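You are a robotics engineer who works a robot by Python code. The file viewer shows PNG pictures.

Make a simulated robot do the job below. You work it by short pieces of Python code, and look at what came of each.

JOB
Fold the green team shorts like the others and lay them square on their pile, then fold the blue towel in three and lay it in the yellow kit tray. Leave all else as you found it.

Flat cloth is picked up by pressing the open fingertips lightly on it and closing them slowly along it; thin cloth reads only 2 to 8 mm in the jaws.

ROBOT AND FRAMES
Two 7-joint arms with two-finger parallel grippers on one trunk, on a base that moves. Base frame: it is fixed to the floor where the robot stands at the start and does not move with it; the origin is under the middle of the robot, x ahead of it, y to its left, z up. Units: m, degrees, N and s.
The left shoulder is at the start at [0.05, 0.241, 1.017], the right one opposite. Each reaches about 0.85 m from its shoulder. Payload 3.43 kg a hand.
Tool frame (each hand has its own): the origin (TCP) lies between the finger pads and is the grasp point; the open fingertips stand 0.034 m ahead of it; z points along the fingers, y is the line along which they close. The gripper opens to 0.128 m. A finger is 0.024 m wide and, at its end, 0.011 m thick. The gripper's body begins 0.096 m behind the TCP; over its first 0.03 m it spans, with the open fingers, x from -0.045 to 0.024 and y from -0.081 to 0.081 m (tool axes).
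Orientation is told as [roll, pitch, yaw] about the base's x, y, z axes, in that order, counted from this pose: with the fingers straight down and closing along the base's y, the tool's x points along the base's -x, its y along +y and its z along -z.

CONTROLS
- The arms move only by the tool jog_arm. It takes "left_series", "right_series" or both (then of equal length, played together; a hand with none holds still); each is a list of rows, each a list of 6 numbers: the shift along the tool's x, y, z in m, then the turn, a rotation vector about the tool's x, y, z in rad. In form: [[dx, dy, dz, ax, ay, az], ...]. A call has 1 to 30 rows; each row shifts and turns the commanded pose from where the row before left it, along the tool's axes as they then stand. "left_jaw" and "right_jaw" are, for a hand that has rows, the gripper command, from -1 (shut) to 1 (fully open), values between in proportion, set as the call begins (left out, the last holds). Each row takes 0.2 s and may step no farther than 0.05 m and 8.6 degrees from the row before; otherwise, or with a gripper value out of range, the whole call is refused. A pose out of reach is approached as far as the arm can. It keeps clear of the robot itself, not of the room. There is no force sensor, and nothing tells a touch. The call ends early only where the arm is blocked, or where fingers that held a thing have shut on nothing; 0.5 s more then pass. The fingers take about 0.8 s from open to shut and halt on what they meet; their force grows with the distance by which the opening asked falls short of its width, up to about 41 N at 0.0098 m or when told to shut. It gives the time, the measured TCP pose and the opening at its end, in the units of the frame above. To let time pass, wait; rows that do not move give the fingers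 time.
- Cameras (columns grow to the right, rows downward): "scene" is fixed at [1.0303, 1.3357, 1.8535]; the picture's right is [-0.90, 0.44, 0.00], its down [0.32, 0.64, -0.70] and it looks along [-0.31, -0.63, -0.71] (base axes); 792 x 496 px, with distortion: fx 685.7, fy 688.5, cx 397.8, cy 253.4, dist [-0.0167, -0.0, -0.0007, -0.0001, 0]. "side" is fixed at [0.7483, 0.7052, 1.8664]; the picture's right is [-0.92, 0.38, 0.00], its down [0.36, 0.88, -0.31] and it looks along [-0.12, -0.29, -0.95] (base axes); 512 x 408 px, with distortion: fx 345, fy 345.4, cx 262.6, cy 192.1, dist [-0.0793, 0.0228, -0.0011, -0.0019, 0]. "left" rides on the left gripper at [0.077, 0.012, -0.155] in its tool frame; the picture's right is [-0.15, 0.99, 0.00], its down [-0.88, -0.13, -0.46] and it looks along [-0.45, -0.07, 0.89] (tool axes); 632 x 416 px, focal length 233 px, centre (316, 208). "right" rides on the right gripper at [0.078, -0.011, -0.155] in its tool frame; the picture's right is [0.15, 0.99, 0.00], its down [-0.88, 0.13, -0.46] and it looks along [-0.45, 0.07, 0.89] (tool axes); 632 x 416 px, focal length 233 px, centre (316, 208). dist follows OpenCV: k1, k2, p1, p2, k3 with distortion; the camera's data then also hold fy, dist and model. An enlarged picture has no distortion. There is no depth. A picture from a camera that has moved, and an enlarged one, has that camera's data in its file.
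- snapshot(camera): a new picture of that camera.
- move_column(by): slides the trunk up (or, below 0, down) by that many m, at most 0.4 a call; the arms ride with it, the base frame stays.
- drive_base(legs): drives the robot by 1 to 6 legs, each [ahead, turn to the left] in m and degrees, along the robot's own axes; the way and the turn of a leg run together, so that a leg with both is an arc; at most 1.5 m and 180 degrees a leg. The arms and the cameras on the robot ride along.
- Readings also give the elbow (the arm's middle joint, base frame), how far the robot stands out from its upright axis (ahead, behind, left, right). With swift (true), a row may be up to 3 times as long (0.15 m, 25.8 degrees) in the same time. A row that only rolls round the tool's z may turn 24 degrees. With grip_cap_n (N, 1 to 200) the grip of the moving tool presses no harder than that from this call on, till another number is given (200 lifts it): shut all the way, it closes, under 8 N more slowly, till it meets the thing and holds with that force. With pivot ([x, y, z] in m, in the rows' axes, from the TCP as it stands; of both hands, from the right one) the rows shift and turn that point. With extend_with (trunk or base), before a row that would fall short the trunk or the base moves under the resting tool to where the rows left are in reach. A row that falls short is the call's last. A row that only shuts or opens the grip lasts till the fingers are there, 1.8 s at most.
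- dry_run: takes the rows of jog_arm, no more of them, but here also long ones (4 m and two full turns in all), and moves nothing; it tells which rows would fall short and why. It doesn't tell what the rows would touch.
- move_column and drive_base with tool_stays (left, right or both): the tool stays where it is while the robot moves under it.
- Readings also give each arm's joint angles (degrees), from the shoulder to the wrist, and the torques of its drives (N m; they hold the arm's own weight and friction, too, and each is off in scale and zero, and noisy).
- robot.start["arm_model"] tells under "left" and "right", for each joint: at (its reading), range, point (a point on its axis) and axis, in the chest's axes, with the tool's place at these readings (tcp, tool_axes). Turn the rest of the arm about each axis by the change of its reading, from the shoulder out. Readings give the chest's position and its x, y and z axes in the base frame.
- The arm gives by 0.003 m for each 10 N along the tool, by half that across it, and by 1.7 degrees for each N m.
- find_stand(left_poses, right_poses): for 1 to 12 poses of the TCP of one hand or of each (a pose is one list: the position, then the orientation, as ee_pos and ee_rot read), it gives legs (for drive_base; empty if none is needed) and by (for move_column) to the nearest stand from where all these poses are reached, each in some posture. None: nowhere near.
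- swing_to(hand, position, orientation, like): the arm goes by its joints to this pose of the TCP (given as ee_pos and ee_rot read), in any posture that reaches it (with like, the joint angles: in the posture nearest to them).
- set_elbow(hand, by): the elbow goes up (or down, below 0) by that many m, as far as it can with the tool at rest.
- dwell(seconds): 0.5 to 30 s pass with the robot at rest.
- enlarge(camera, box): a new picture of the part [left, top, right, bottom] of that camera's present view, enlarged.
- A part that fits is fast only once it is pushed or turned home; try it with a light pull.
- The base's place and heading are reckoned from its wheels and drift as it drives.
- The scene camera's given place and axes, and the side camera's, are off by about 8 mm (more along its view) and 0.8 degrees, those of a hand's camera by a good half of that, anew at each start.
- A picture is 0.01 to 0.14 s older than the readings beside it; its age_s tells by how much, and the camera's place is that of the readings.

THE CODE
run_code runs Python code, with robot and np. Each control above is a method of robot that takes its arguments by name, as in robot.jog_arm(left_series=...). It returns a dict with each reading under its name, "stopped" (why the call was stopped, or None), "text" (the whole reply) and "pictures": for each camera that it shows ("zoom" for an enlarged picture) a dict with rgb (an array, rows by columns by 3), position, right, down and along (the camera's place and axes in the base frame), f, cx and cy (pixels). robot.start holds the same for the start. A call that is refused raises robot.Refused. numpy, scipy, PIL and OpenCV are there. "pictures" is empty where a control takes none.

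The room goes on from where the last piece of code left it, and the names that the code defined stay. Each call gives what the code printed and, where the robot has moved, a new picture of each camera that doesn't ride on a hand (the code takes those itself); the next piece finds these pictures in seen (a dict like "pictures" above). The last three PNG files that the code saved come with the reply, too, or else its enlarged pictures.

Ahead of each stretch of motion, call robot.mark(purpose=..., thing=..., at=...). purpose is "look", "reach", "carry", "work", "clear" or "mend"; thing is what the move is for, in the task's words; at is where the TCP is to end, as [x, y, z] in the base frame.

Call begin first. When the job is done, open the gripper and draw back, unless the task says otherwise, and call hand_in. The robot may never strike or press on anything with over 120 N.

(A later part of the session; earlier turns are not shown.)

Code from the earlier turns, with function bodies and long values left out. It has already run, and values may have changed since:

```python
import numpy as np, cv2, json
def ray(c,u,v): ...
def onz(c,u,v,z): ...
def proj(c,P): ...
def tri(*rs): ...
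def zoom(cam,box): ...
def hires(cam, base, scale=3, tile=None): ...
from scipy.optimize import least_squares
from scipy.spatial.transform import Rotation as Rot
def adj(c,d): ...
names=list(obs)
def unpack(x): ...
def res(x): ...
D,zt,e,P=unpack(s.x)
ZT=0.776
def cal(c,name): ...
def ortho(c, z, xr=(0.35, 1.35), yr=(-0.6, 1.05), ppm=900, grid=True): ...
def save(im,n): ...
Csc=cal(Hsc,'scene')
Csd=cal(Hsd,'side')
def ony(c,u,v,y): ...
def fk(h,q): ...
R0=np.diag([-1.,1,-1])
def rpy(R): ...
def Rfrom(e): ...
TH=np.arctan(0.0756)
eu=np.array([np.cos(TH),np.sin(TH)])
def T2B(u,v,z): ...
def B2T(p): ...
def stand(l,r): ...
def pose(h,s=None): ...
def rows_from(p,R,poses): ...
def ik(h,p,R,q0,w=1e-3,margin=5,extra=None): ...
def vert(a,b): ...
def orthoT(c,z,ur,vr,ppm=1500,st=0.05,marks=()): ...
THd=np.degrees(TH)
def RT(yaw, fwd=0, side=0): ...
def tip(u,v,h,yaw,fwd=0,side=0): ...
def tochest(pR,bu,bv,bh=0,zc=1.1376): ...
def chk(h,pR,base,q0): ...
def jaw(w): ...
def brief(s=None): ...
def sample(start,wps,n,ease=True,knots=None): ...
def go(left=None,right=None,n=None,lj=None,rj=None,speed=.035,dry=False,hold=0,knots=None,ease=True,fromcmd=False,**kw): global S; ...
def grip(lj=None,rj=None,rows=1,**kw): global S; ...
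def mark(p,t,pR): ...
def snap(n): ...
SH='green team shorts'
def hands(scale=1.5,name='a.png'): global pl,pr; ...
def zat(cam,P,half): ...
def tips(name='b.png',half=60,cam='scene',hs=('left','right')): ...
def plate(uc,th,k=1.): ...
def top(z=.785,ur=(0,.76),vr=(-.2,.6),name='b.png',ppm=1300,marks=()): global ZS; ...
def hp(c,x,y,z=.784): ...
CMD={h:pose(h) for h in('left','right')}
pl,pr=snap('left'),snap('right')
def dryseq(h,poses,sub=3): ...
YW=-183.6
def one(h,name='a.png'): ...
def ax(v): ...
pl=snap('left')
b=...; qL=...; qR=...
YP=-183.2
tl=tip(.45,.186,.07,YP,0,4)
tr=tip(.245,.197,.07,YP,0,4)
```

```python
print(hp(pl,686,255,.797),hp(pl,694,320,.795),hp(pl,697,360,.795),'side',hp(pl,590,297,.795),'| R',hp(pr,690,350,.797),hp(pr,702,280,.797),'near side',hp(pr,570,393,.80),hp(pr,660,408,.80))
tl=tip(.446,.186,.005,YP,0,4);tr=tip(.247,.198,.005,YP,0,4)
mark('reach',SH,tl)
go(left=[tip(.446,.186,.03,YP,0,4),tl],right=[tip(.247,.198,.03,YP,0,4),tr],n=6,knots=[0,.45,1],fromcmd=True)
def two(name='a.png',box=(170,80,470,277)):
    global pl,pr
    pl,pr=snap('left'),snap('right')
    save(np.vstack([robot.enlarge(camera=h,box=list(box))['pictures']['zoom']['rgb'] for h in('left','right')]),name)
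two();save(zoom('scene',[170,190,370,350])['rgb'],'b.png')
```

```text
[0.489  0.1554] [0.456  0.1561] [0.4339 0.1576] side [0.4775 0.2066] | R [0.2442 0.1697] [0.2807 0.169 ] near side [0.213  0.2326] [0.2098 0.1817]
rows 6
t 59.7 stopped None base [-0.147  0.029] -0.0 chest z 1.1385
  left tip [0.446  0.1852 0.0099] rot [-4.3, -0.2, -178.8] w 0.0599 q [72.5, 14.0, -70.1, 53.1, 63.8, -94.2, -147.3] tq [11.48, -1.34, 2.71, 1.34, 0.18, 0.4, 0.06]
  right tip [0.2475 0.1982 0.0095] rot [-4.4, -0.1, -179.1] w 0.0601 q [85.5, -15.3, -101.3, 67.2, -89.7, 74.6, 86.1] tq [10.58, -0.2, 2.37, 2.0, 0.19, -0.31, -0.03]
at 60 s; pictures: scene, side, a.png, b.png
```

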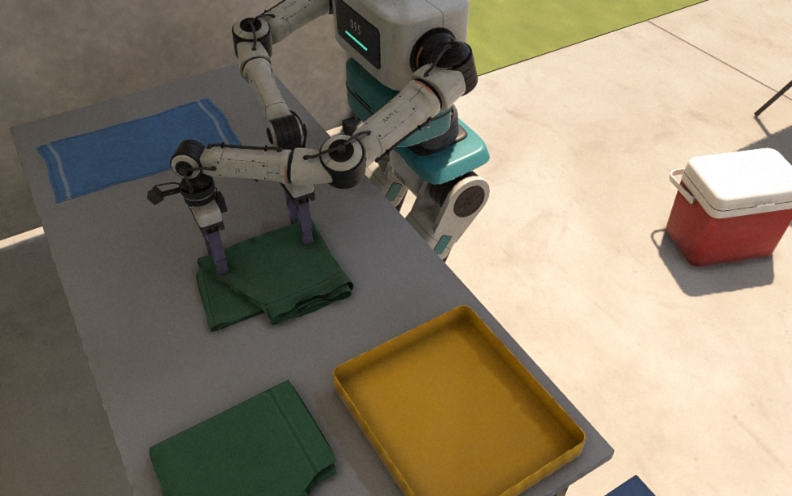

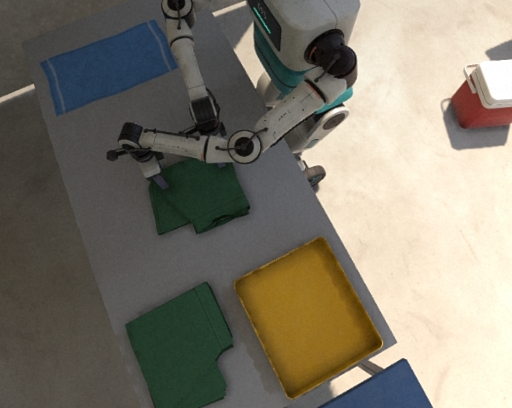

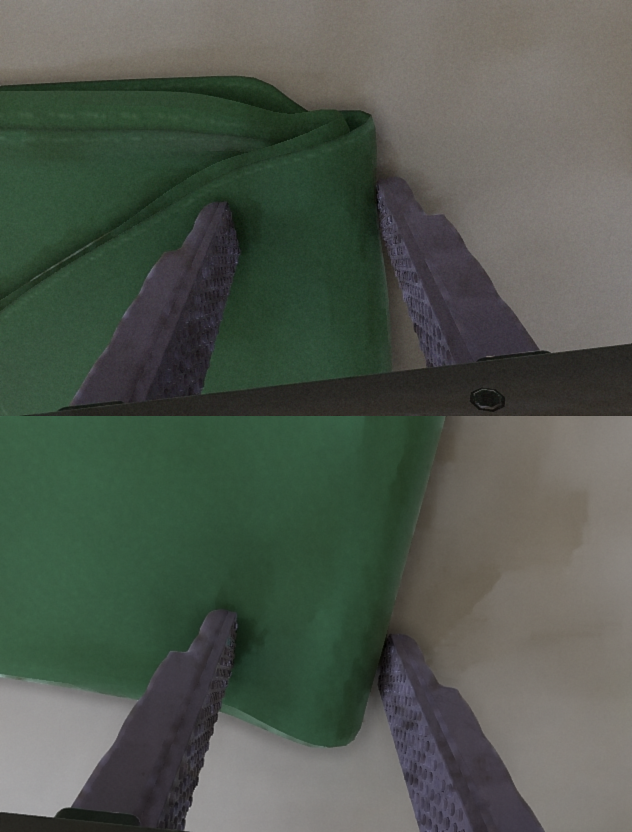

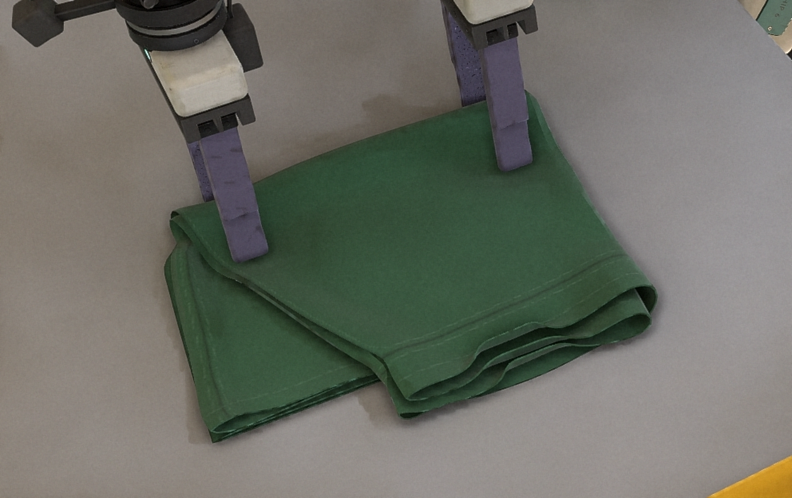

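```python
mark('work',SH,pose('left')[0])
rows=[[0,0,-.0005,0,0,0]]*3+[[0.]*6]*4
S=robot.jog_arm(left_series=rows,right_series=rows,left_jaw=-1,right_jaw=-1,grip_cap_n=32);brief()
for h in CMD:CMD[h]=(CMD[h][0]-CMD[h][1][:,2]*.0015,CMD[h][1])
two();save(zoom('scene',[170,190,370,350])['rgb'],'b.png')
```

```text
t 62.8 stopped None base [-0.147  0.029] -0.0 chest z 1.1382
  left tip [0.4449 0.1871 0.0128] rot [-4.4, -0.4, -178.5] w 0.0142 q [72.7, 14.1, -70.0, 53.1, 63.9, -94.8, -147.2] tq [10.19, -2.35, 2.69, 1.72, 0.36, 1.42, 0.04]
  right tip [0.249  0.1999 0.0129] rot [-4.9, 0.3, -179.2] w 0.0146 q [85.8, -15.0, -101.0, 67.7, -89.8, 74.4, 86.3] tq [8.71, -0.03, 0.48, 2.31, 1.01, 0.81, -0.06]
at 63 s; pictures: scene, side, a.png, b.png
```

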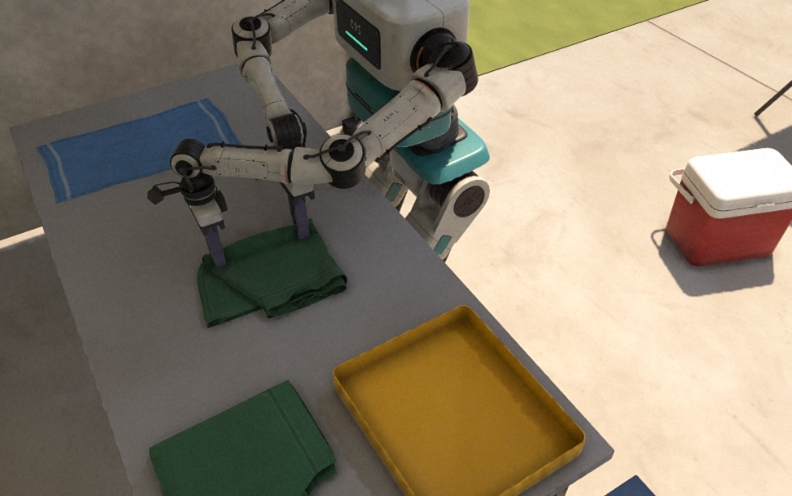

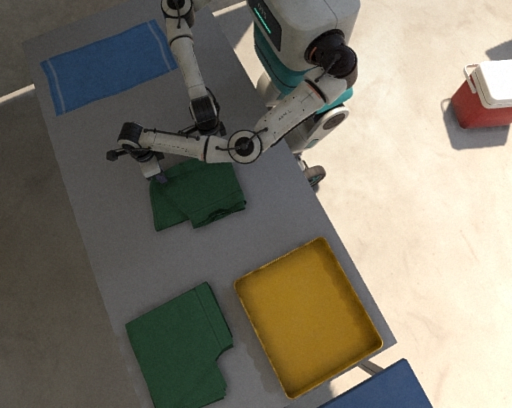

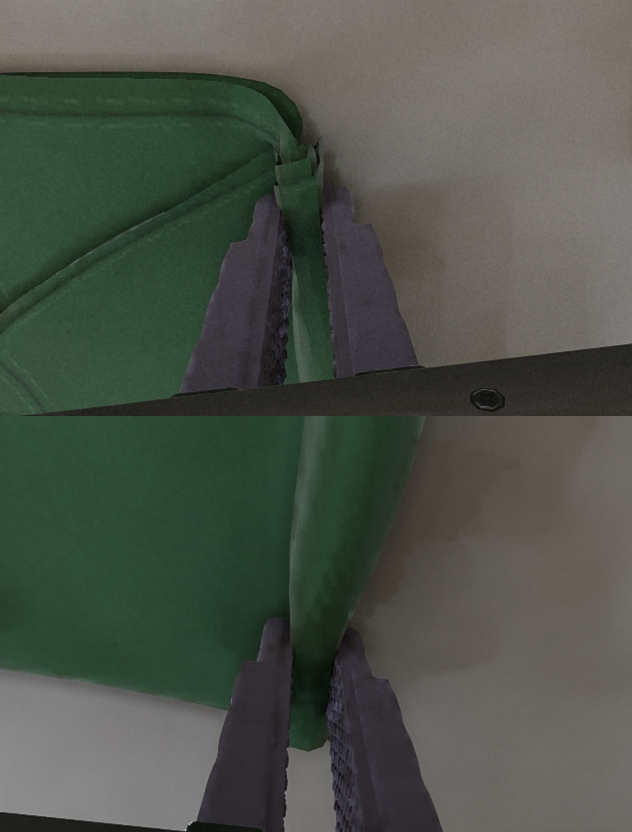

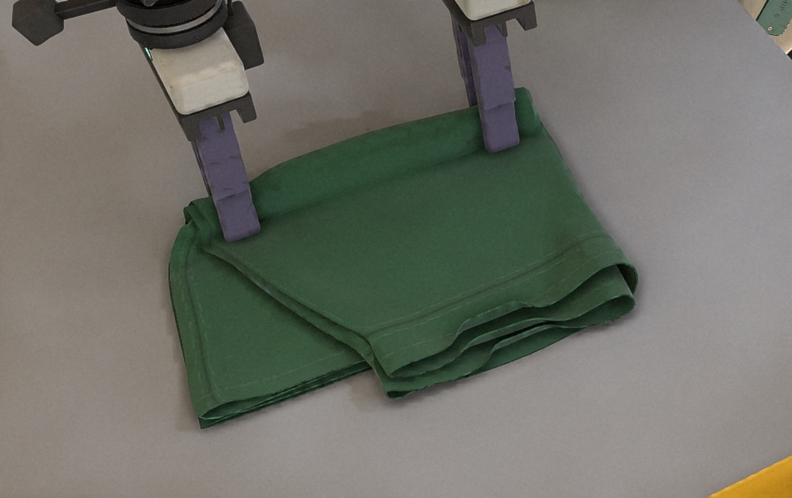

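```python
HS=0.0995
def hang(a,cu,cv,hh,f):
    d=np.array([np.cos(np.radians(a-3.5)),np.sin(np.radians(a-3.5))])*HS
    R=(Rot.from_euler('z',THd+a-3.2-90,degrees=True)*Rot.from_euler('y',-f,degrees=True)*Rot.from_euler('z',-90,degrees=True)).as_matrix()@R0
    return [(T2B(cu+sg*d[0],cv+sg*d[1],ZT+hh)-R[:,2]*.034,R) for sg in(1,-1)]
W=[hang(0,.3465,.194,.05,-4),hang(0,.345,.195,.15,-2),hang(8,.34,.18,.25,4),hang(25,.335,.155,.30,10)]
mark('carry',SH,W[-1][0])
go(left=[w[0] for w in W],right=[w[1] for w in W],n=16,fromcmd=True,knots=[0,.17,.45,.75,1])
save(zoom('scene',[130,60,400,340])['rgb'],'b.png');two()
```

```text
DRY 16 right hand would fall short: row 8, 9 (row 8: the arm would meet the robot's body; short by 0.012 m and 1.0 degrees; another posture of the arm reaches the last pose; with extend_with the robot looks for a place from which the rows are in reach)
at 63 s; pictures: scene, side, b.png, a.png
```

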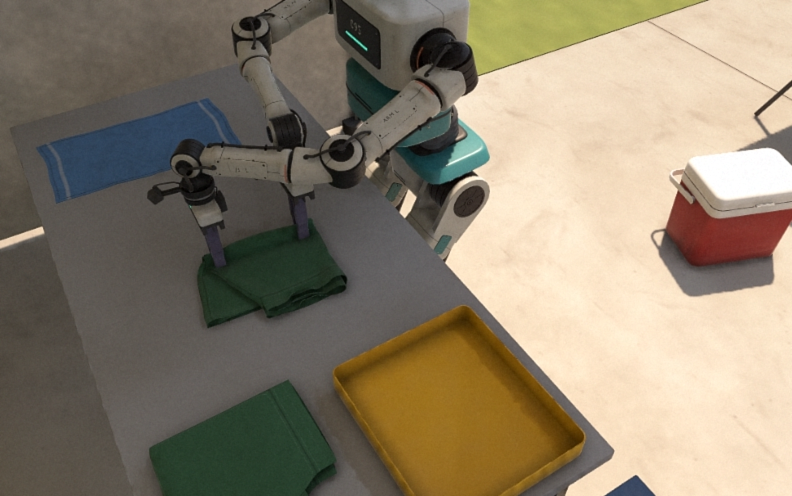

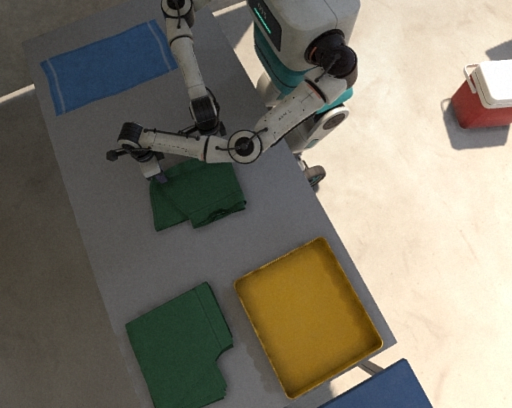

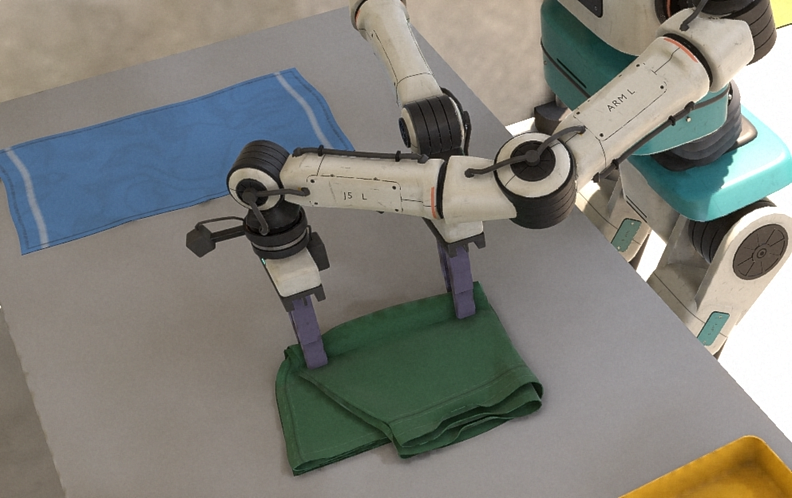

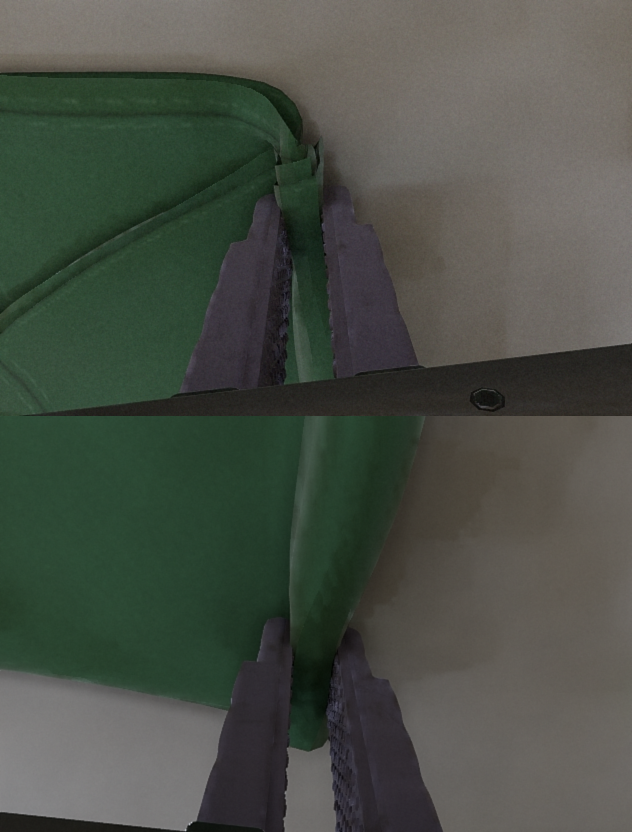

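```python
W=[hang(0,.3465,.19,.05,-4),hang(1,.345,.17,.15,-4),hang(8,.34,.14,.245,-2),hang(28,.33,.115,.295,8)]
mark('carry',SH,W[-1][0])
go(left=[w[0] for w in W],right=[w[1] for w in W],n=16,fromcmd=True,knots=[0,.17,.45,.73,1])
save(zoom('scene',[130,40,400,320])['rgb'],'b.png');two()
```

```text
rows 16
t 66.5 stopped None base [-0.147  0.029] -0.0 chest z 1.138
  left tip [0.42   0.1568 0.2944] rot [8.1, -0.1, -151.1] w 0.0118 q [104.5, 20.4, -75.5, 59.8, 95.8, -106.2, -112.4] tq [16.09, -0.35, 5.15, -0.67, -0.32, 0.27, 0.07]
  right tip [0.2399 0.0739 0.2952] rot [8.0, -0.1, -151.0] w 0.0124 q [120.6, -1.8, -88.7, 78.0, -64.4, 103.1, 56.2] tq [13.92, 3.52, 4.33, -0.89, 0.63, 0.49, -0.15]
at 68 s; pictures: scene, side, b.png, a.png
```

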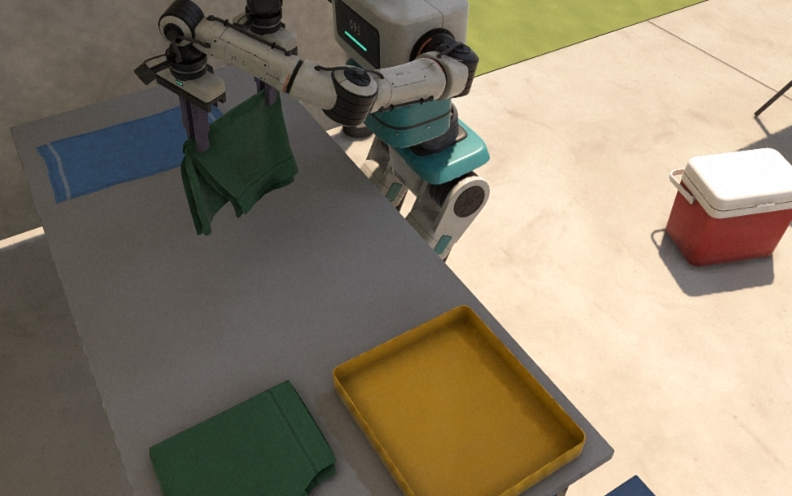

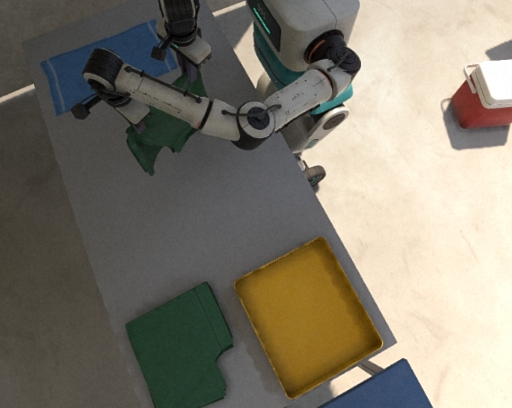

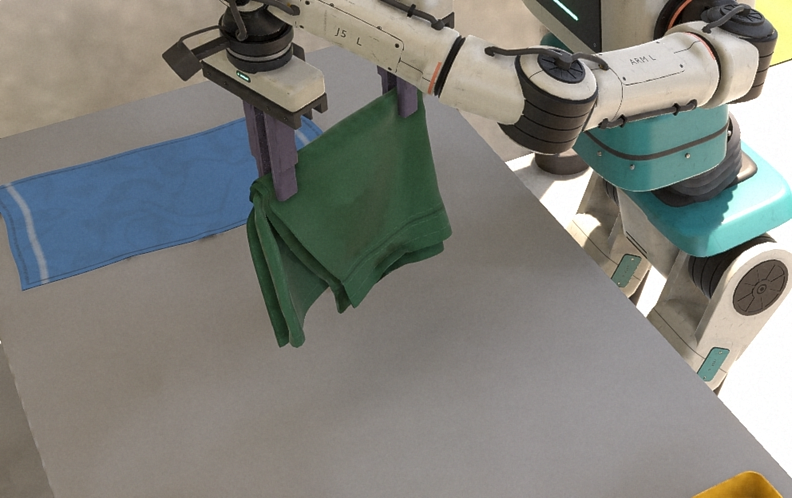

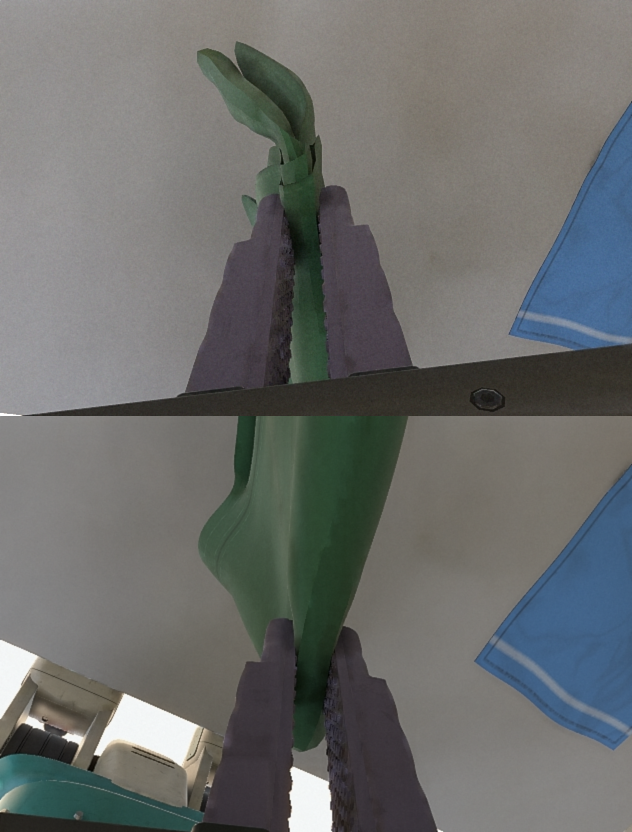

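```python
W=[hang(60,.32,.09,.32,18),hang(93.2,.31,.07,.33,26)]
mark('carry',SH,W[-1][0])
go(left=[w[0] for w in W],right=[w[1] for w in W],n=14,fromcmd=True,knots=[0,.5,1])
print(S['stands out'])
def simlegs(legs,start=None,show=True):
    x,y,hd=start or S['robot x, y, heading'];p=B2T([x,y]);h=np.radians(hd)-TH;worst=-9
    body=np.array([[.11,.12],[.11,-.12],[.07,.21],[.07,-.21],[-.28,.17],[-.28,-.17],[-.15,.21],[-.15,-.21]])
    for a,t in legs:
        w=-9
        for i in range(50):
            hm=h+np.radians(t)/100;p=p+a/50*np.array([np.cos(hm),np.sin(hm)]);h+=np.radians(t)/50
            w=max(w,(p[0]+body[:,0]*np.cos(h)-body[:,1]*np.sin(h)).max())
        if show:print((a,t),p.round(3),round(np.degrees(h),1),'nearest',round(w,3))
    return p,np.degrees(h)
simlegs([[-.17,35],[0,52],[.47,0],[.30,-84]])
save(zoom('scene',[130,20,400,300])['rgb'],'b.png');two()
```

```text
rows 14
t 71.0 stopped None base [-0.156  0.029] -0.1 chest z 1.1382
  left tip [0.3106 0.1691 0.3292] rot [25.9, -0.2, -85.5] w 0.011 q [114.8, 38.3, -77.2, 112.1, 93.8, -101.6, -15.5] tq [11.12, -0.45, 5.58, -2.85, -0.84, -0.36, 0.17]
  right tip [ 0.3102 -0.0289  0.3302] rot [26.0, 0.1, -85.8] w 0.0116 q [124.5, 24.2, -88.6, 104.6, -81.3, 92.6, -9.3] tq [12.27, 1.45, 4.29, -1.95, -0.31, 0.22, -0.16]
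[0.48, 0.28, 0.48, 0.4]
(-0.17, 35) [-0.316 -0.021] 34.9 nearest -0.049
(0, 52) [-0.316 -0.021] 86.9 nearest -0.095
(0.47, 0) [-0.291  0.448] 86.9 nearest -0.077
(0.3, -84) [-0.097  0.642] 2.9 nearest 0.019
at 72 s; pictures: scene, side, b.png, a.png
```

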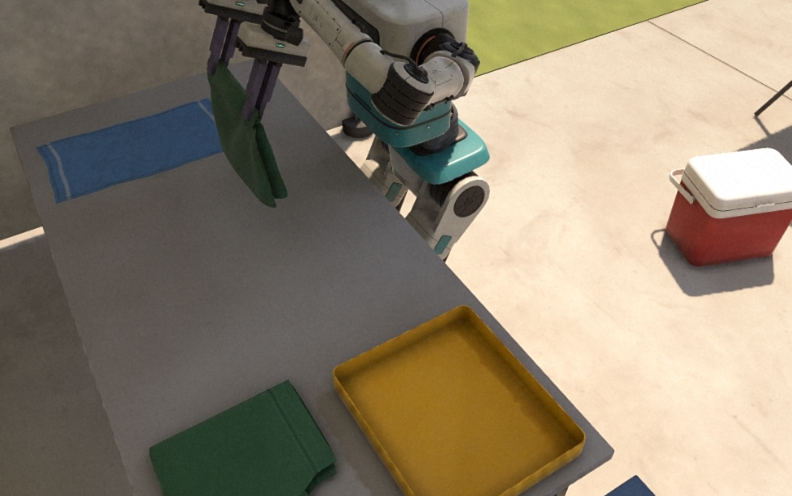

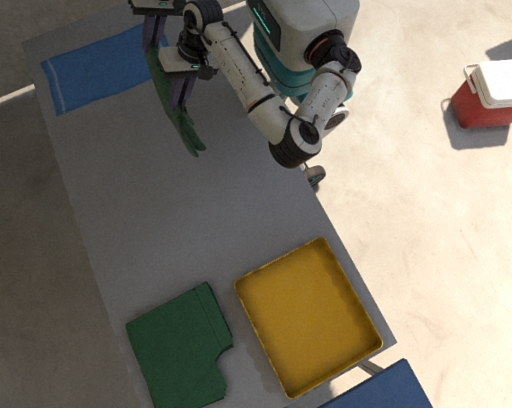

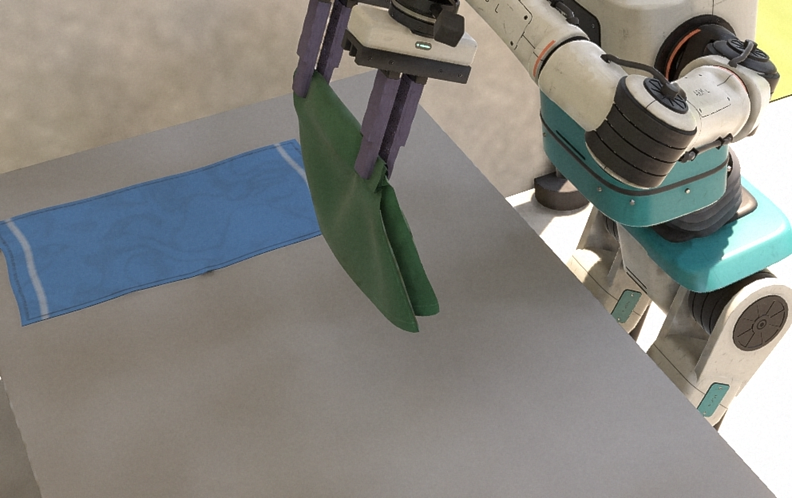

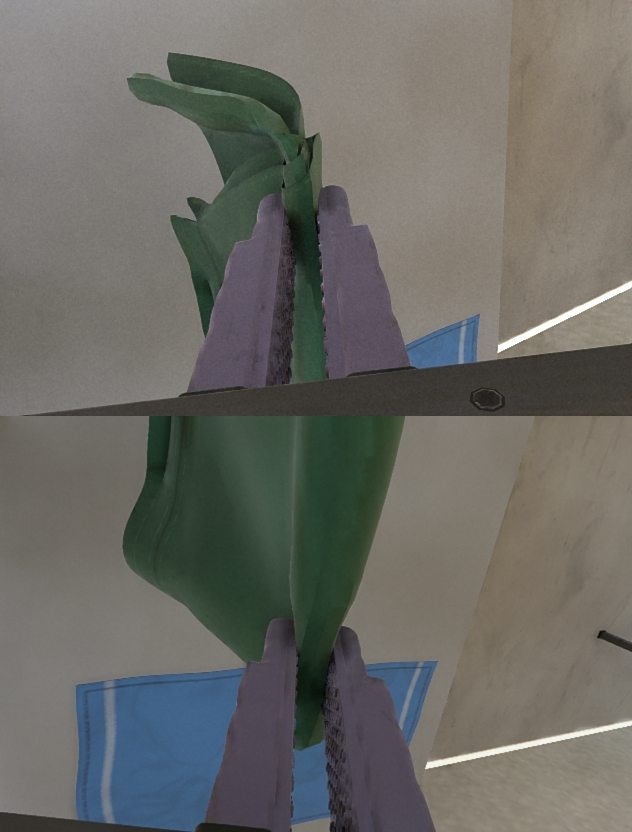

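```python
legs=[[-.20,38],[.06,52],[.505,0],[.22,-87]]
p,hd=simlegs(legs)
mark('carry',SH,T2B(p[0]+.465,p[1]+.16,ZT+.36))
S=robot.drive_base(legs=legs);brief()
CMD={h:pose(h) for h in('left','right')}
two()
def fit_off(cam,half=55):
    ims=[]
    for h in('left','right'):
        p,R=pose(h);z=zat(cam,p+R[:,2]*.0,half);im=z['rgb'].copy();w=S[h+'_width']/2
        for s in(-1,1):
            for x in(-.012,.012):
                for y in(w,w+.011):
                    cv2.circle(im,tuple(np.round(proj(cal(z,cam),p+R@np.array([x,s*y,.034]))[0]).astype(int).tolist()),2,(255,255,0),-1)
        ims.append(im)
    return np.vstack(ims)
save(fit_off('scene'),'b.png');save(fit_off('side',45),'c.png')
```

```text
(-0.2, 38) [-0.342 -0.034] 37.9 nearest -0.049
(0.06, 52) [-0.317  0.018] 89.9 nearest -0.098
(0.505, 0) [-0.316  0.523] 89.9 nearest -0.105
(0.22, -87) [-0.178  0.667] 2.9 nearest -0.062
t 82.9 stopped None base [-0.165  0.665] 3.1 chest z 1.1382
  left tip [0.2869 0.8315 0.3295] rot [26.0, -0.3, -82.2] w 0.0106 q [114.6, 38.5, -76.9, 112.3, 93.7, -101.6, -15.6] tq [10.45, -0.17, 5.27, -3.06, -0.69, -0.49, -0.09]
  right tip [0.2982 0.6332 0.3302] rot [26.0, 0.0, -82.5] w 0.0109 q [124.5, 24.1, -88.5, 104.6, -81.3, 92.8, -9.2] tq [12.19, 1.74, 3.41, -1.78, -0.51, 0.31, 0.05]
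at 84 s; pictures: scene, side, a.png, b.png, c.png
```

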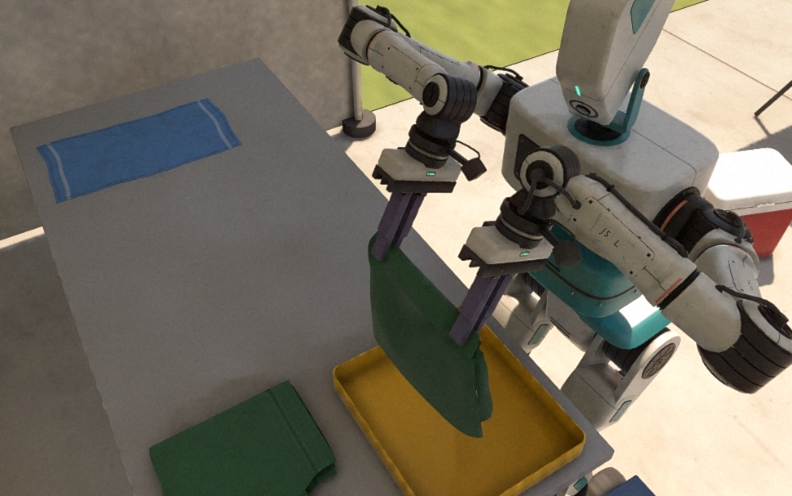

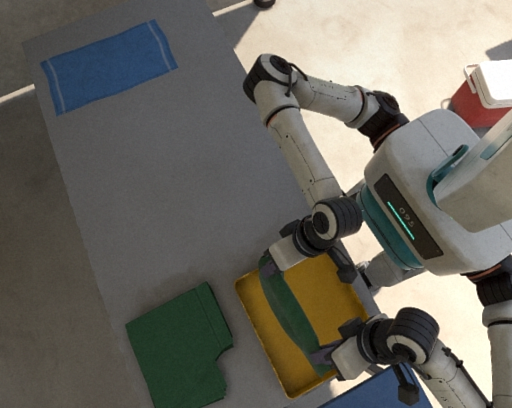

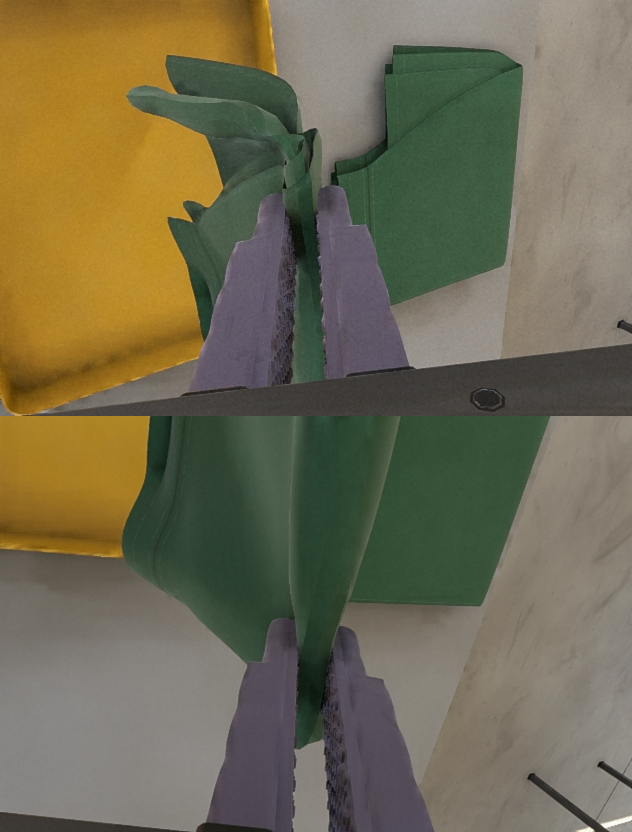

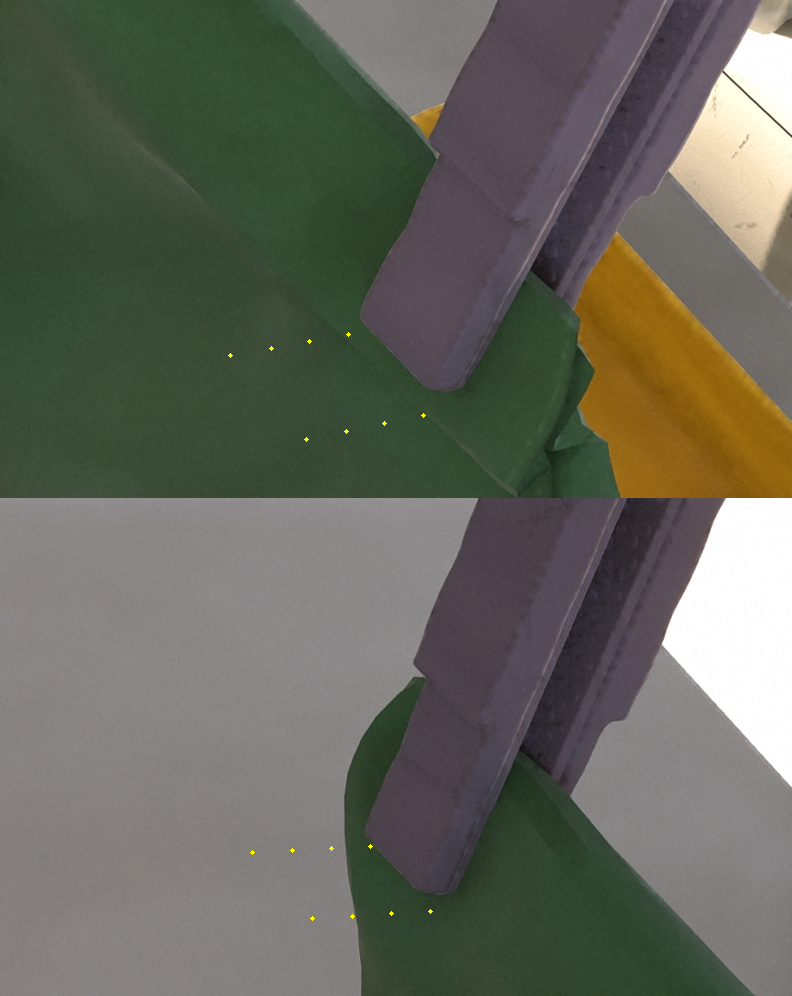

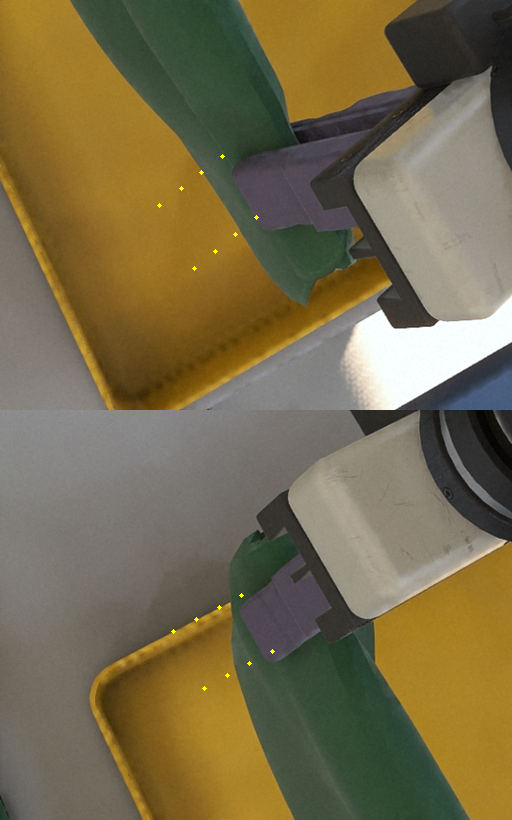

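```python
def fit(ob,half={'scene':55,'side':45},sgn=1):
    data=[]
    for (cam,h),uvs in ob.items():
        p,R=pose(h);z=cal(zat(cam,p,half[cam]),cam);w=S[h+'_width']/2+.009
        Ps=[p+R@np.array([x,sgn*w,.033]) for x in(-.011,.011)]
        data.append((z,Ps,uvs))
    c=np.r_[S['robot x, y, heading'][:2],0]
    def f(x):
        Rz=Rot.from_euler('z',x[2]).as_matrix();r=[]
        for z,Ps,uvs in data:
            q=proj(z,(np.array(Ps)-c)@Rz.T+c+[x[0],x[1],x[3]]);r+=list((q-np.array(uvs)).ravel()/4)
        return np.r_[r,x[3]/.003,x[2]/.02]
    s=least_squares(f,np.zeros(4));x=s.x
    print('res',s.fun.round(1),'dth',np.degrees(x[2]).round(2),'dz',x[3].round(4))
    Rz=Rot.from_euler('z',x[2]).as_matrix()
    t2c=lambda P:Rz@(np.asarray(P)-c)+c+[x[0],x[1],0]
    c2t=lambda P:Rz.T@(np.asarray(P)-c-[x[0],x[1],0])+c
    print('true base',B2T(t2c(c)).round(3),'told',B2T(c).round(3))
    return t2c,c2t
print(pose('left')[1].round(2))
t2c,c2t=fit({('scene','left'):[(361,317),(437,388)],('scene','right'):[(366,334),(425,392)],('side','left'):[(233,175),(264,229)],('side','right'):[(241,195),(272,250)]})
for n in('pileA','pileB','pileC'):print(n,B2T(c2t(P[names.index(n)])).round(3))
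ZL=robot.enlarge(camera='left',box=[300,70,460,250])['pictures']['zoom'];ZR=robot.enlarge(camera='right',box=[290,0,480,200])['pictures']['zoom']
save(np.hstack([orthoT(ZL,.803,(.4,.8),(.5,.98),1500),orthoT(ZR,.803,(.4,.8),(.5,.98),1500)]),'a.png')
```

```text
[[-0.14  0.89  0.43]
 [ 0.99  0.12  0.05]
 [-0.01  0.44 -0.9 ]]
res [ 0.8 -0.1 -0.3  0.8  0.4 -0.8 -0.2 -0.5 -0.3 -0.4  0.   0.2 -0.3  0.7
 -0.8 -0.2 -1.2  0.6] dth 0.73 dz -0.0036
true base [-0.19   0.661  0.   ] told [-0.165  0.665  0.   ]
pileA [0.46  0.559 0.8  ]
pileB [0.723 0.566 0.803]
pileC [0.463 0.75  0.802]
at 84 s; pictures: a.png
```

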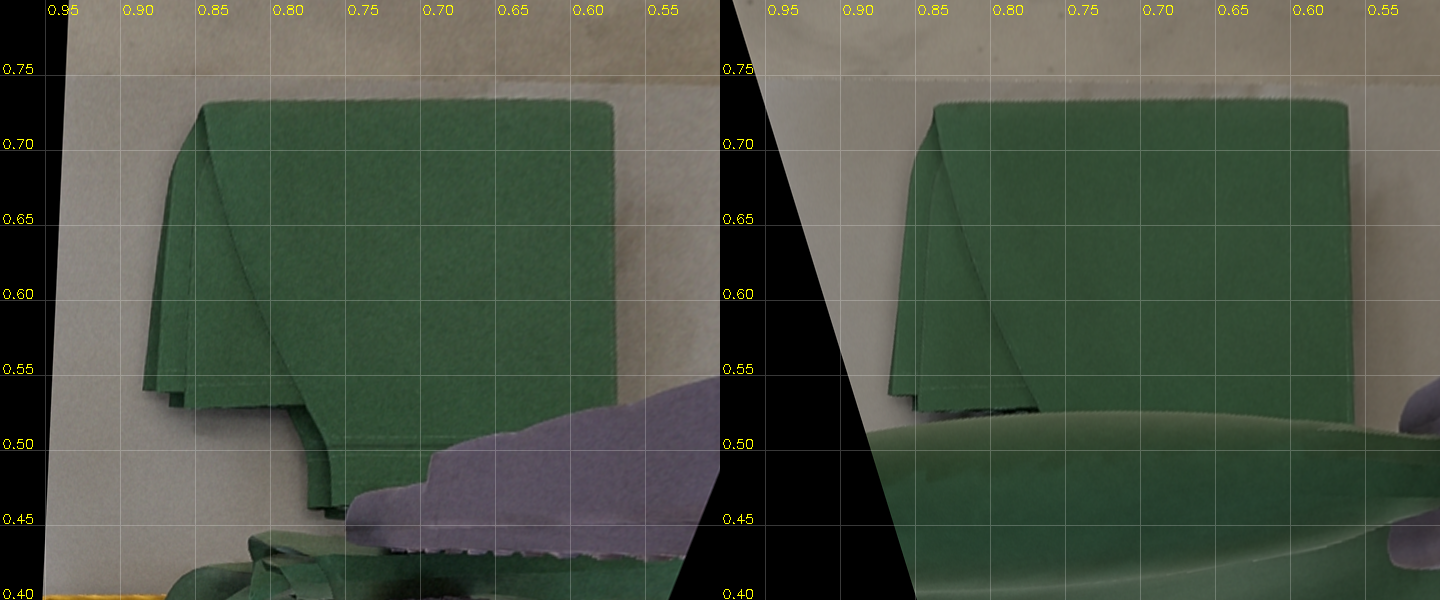

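```python
mark('carry',SH,pose('left')[0]+np.r_[.052*eu,0])
S=robot.drive_base(legs=[[.052,-1.0]]);brief();print(S['text'][-200:])
CMD={h:pose(h) for h in('left','right')}
def lay(u,hh,f,cv=.7015,a=92.8): return hang(a,u,cv,hh,f)
for fe in(44,48,52,56):
    W=[lay(.44,.30,30),lay(.495,.25,33),lay(.57,.188,39),lay(.64,.122,fe-4),lay(.70,.06,fe)]
    print(fe,end=' ');go(left=[w[0] for w in W],right=[w[1] for w in W],n=22,dry=True)
save(zoom('scene',[440,230,720,496])['rgb'],'a.png');save(fit_off('scene'),'b.png');save(fit_off('side',45),'c.png')
```

```text
t 85.5 stopped None base [-0.115  0.667] 2.2 chest z 1.1382
  left tip [0.3415 0.8262 0.3294] rot [26.0, -0.3, -83.2] w 0.0106 q [114.6, 38.5, -76.9, 112.2, 93.7, -101.6, -15.6] tq [10.49, -1.13, 5.37, -3.01, -0.65, -0.5, -0.11]
  right tip [0.3492 0.6274 0.3299] rot [26.0, 0.0, -83.5] w 0.011 q [124.5, 24.1, -88.6, 104.6, -81.3, 92.8, -9.2] tq [12.15, 1.81, 3.89, -2.26, -0.36, 0.39, -0.04]
 x, y, heading: [0.3181, 0.656, 6.5]
stands out: [0.48, 0.28, 0.48, 0.4]
chest position: [0.3194, 0.6567, 1.1382]
chest axes: [[0.9936, 0.1133, -0.0006], [-0.1133, 0.9936, 0.0], [0.0006, 0.0001, 1.0]]
44 DRY 22 every row is in reach
48 DRY 22 every row is in reach
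52 DRY 22 every row is in reach
56 DRY 22 every row is in reach
at 88 s; pictures: scene, side, a.png, b.png, c.png
```

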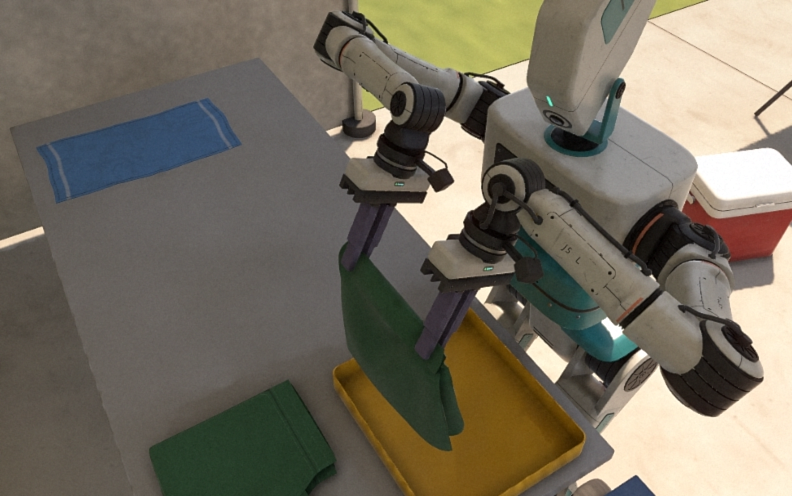

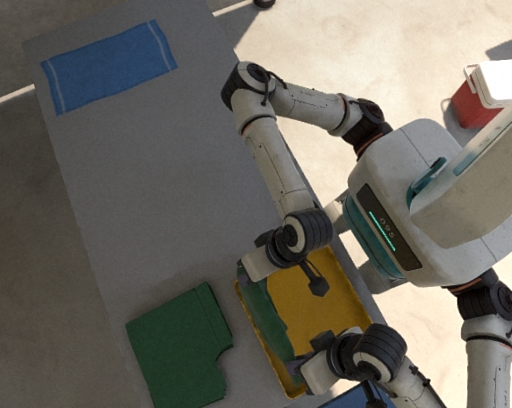

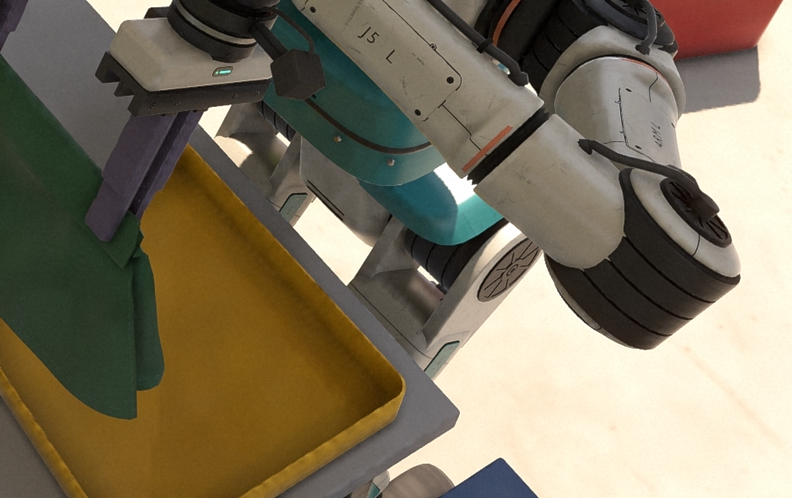

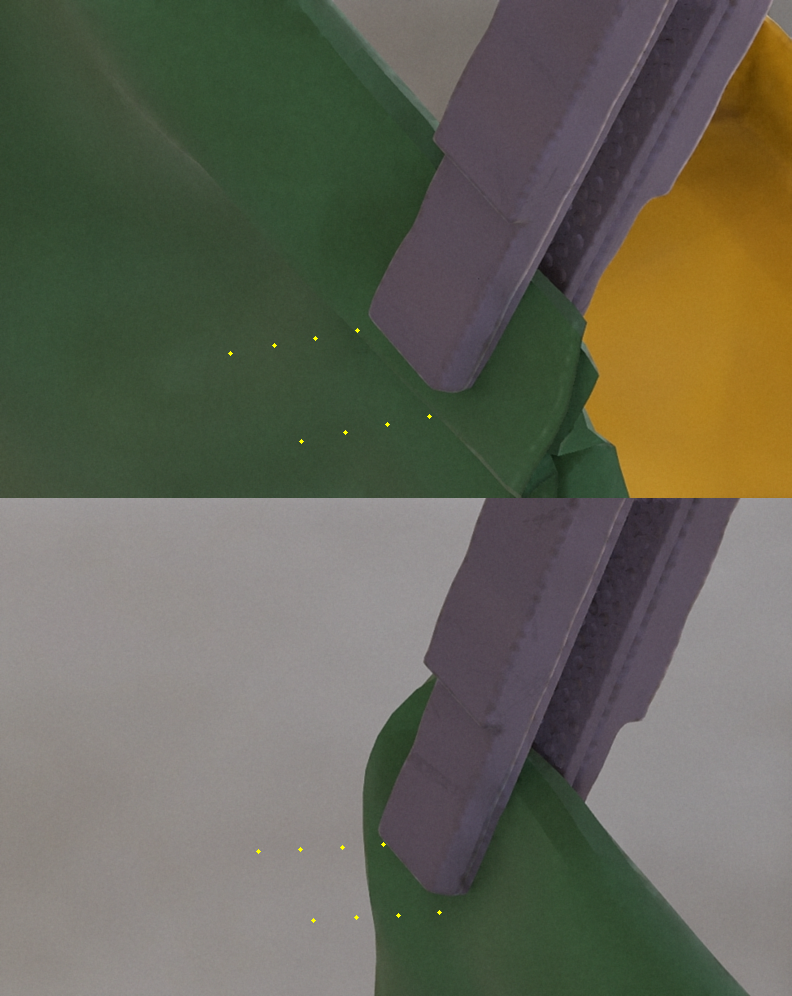

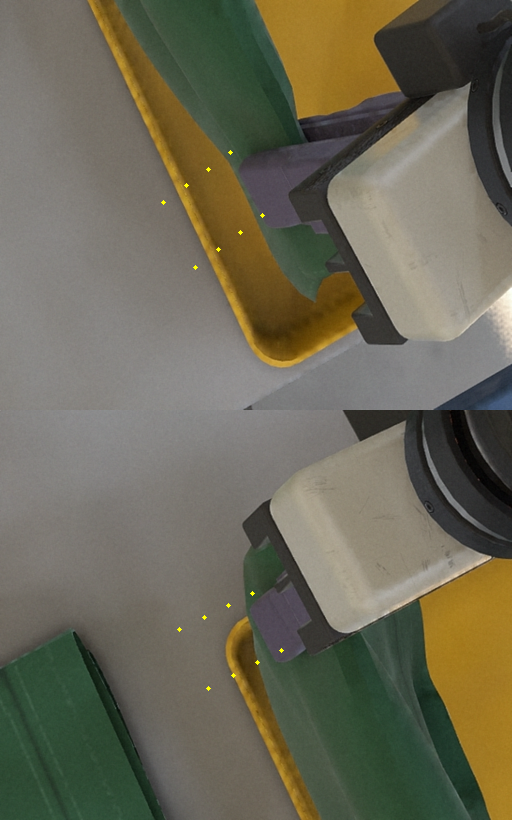

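```python
def lay(u,hh,f,cv=.7015,a=94): return hang(a,u,cv,hh,f)
W=[lay(.42,.322,29),lay(.468,.285,32)]
mark('carry',SH,W[-1][0])
go(left=[w[0] for w in W],right=[w[1] for w in W],n=7)
two();zb=zoom('scene',[130,230,480,496]);save(zb['rgb'],'b.png');zc=zoom('side',[110,230,330,408]);save(zc['rgb'],'c.png')
```

```text
rows 7
t 90.1 stopped None base [-0.115  0.667] 2.2 chest z 1.1387
  left tip [0.4669 0.7998 0.2852] rot [31.7, -0.1, -84.8] w 0.0104 q [106.8, 29.7, -84.2, 95.3, 77.2, -88.8, -26.1] tq [13.49, 0.74, 6.47, -1.33, -0.86, -0.04, -0.03]
  right tip [0.4687 0.6015 0.2854] rot [31.9, -0.2, -84.7] w 0.0109 q [115.6, 25.3, -95.4, 94.2, -96.6, 83.1, -19.3] tq [14.55, 1.03, 4.93, -1.35, -0.56, -0.06, -0.1]
at 92 s; pictures: scene, side, a.png, b.png, c.png
```

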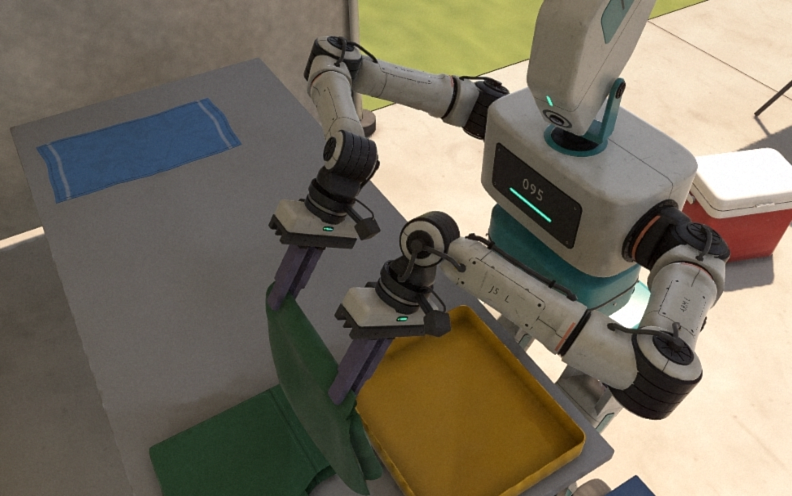

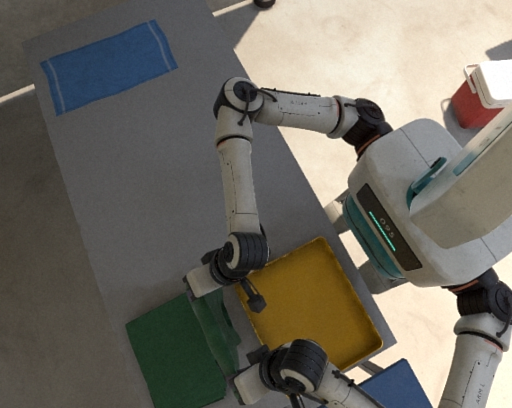

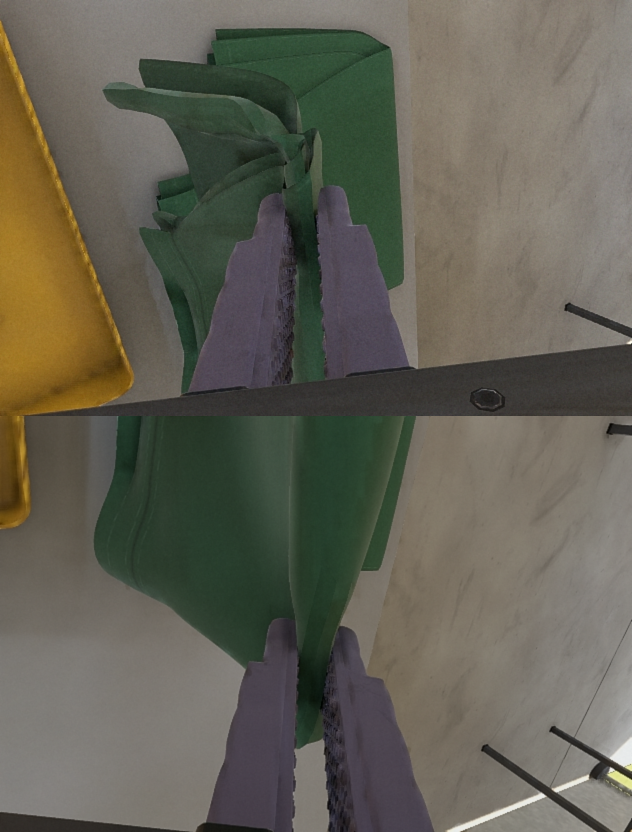

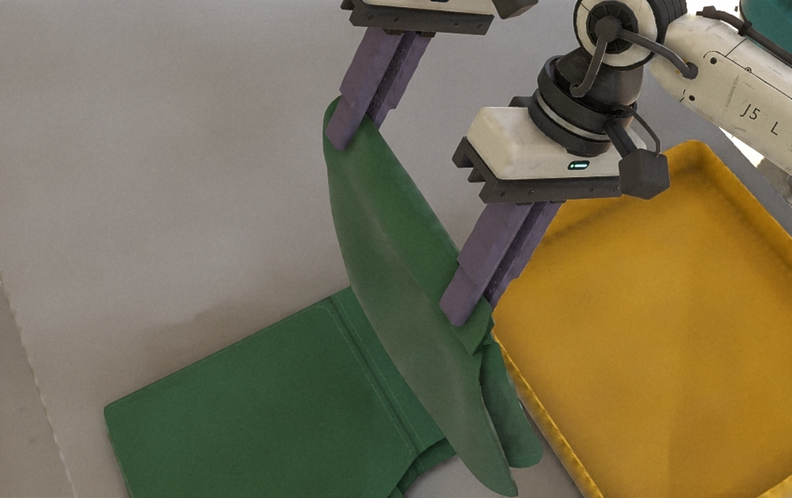

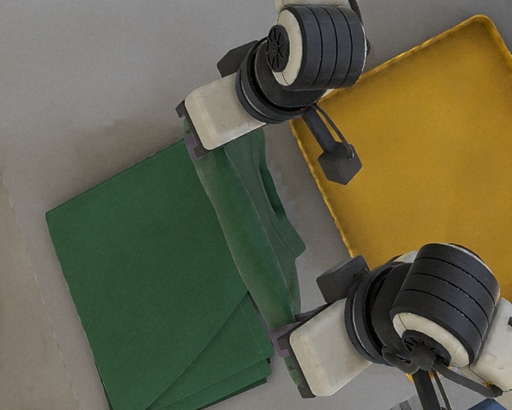

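```python
def camt(z,name):
    c=cal(z,name);p=c2t(c['position']);c2=dict(c);c2['position']=p
    for k in('right','down','along'):c2[k]=c2t(c['position']+c[k])-p
    return c2
box=[170,80,470,277]
eL=robot.enlarge(camera='left',box=box)['pictures']['zoom'];eR=robot.enlarge(camera='right',box=box)['pictures']['zoom']
def Th(p): t=B2T(p);t[2]-=ZT;return t.round(3)
for a,b in(((eL,(140,228)),(305,251)),((eR,(95,129)),(262,137))):
    p,e=tri(ray(a[0],*a[1]),ray(camt(zc,'side'),*b));print(Th(p),np.round(e,4))
for a,b in(((eL,(140,61)),(516,495)),((eL,(104,90)),(541,458))):
    p,e=tri(ray(a[0],*a[1]),ray(camt(zb,'scene'),*b));print('hem',Th(p),np.round(e,4))
for hh in(.05,.06,.07):print(Th(onz(eL,140,228,ZT+hh)),Th(onz(eR,95,129,ZT+hh)))
print('pile',Th(onz(eL,157,182,.795)),Th(onz(eL,391,48,.80)),Th(onz(eL,401,287,.80)),Th(onz(eR,378,153,.80)))
```

```text
[0.436 0.755 0.08 ] [0.0005 0.0005]
[0.416 0.613 0.155] [0.0056 0.0056]
hem [0.462 0.868 0.108] [0.0016 0.0016]
hem [0.433 0.857 0.121] [0.0007 0.0007]
[0.44  0.746 0.05 ] [0.431 0.584 0.05 ]
[0.439 0.749 0.06 ] [0.429 0.586 0.06 ]
[0.437 0.752 0.07 ] [0.427 0.589 0.07 ]
pile [0.47  0.771 0.019] [0.736 0.842 0.024] [0.732 0.562 0.024] [0.733 0.562 0.024]
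at 93 s; pictures: 676_zoom.png, 677_zoom.png
```

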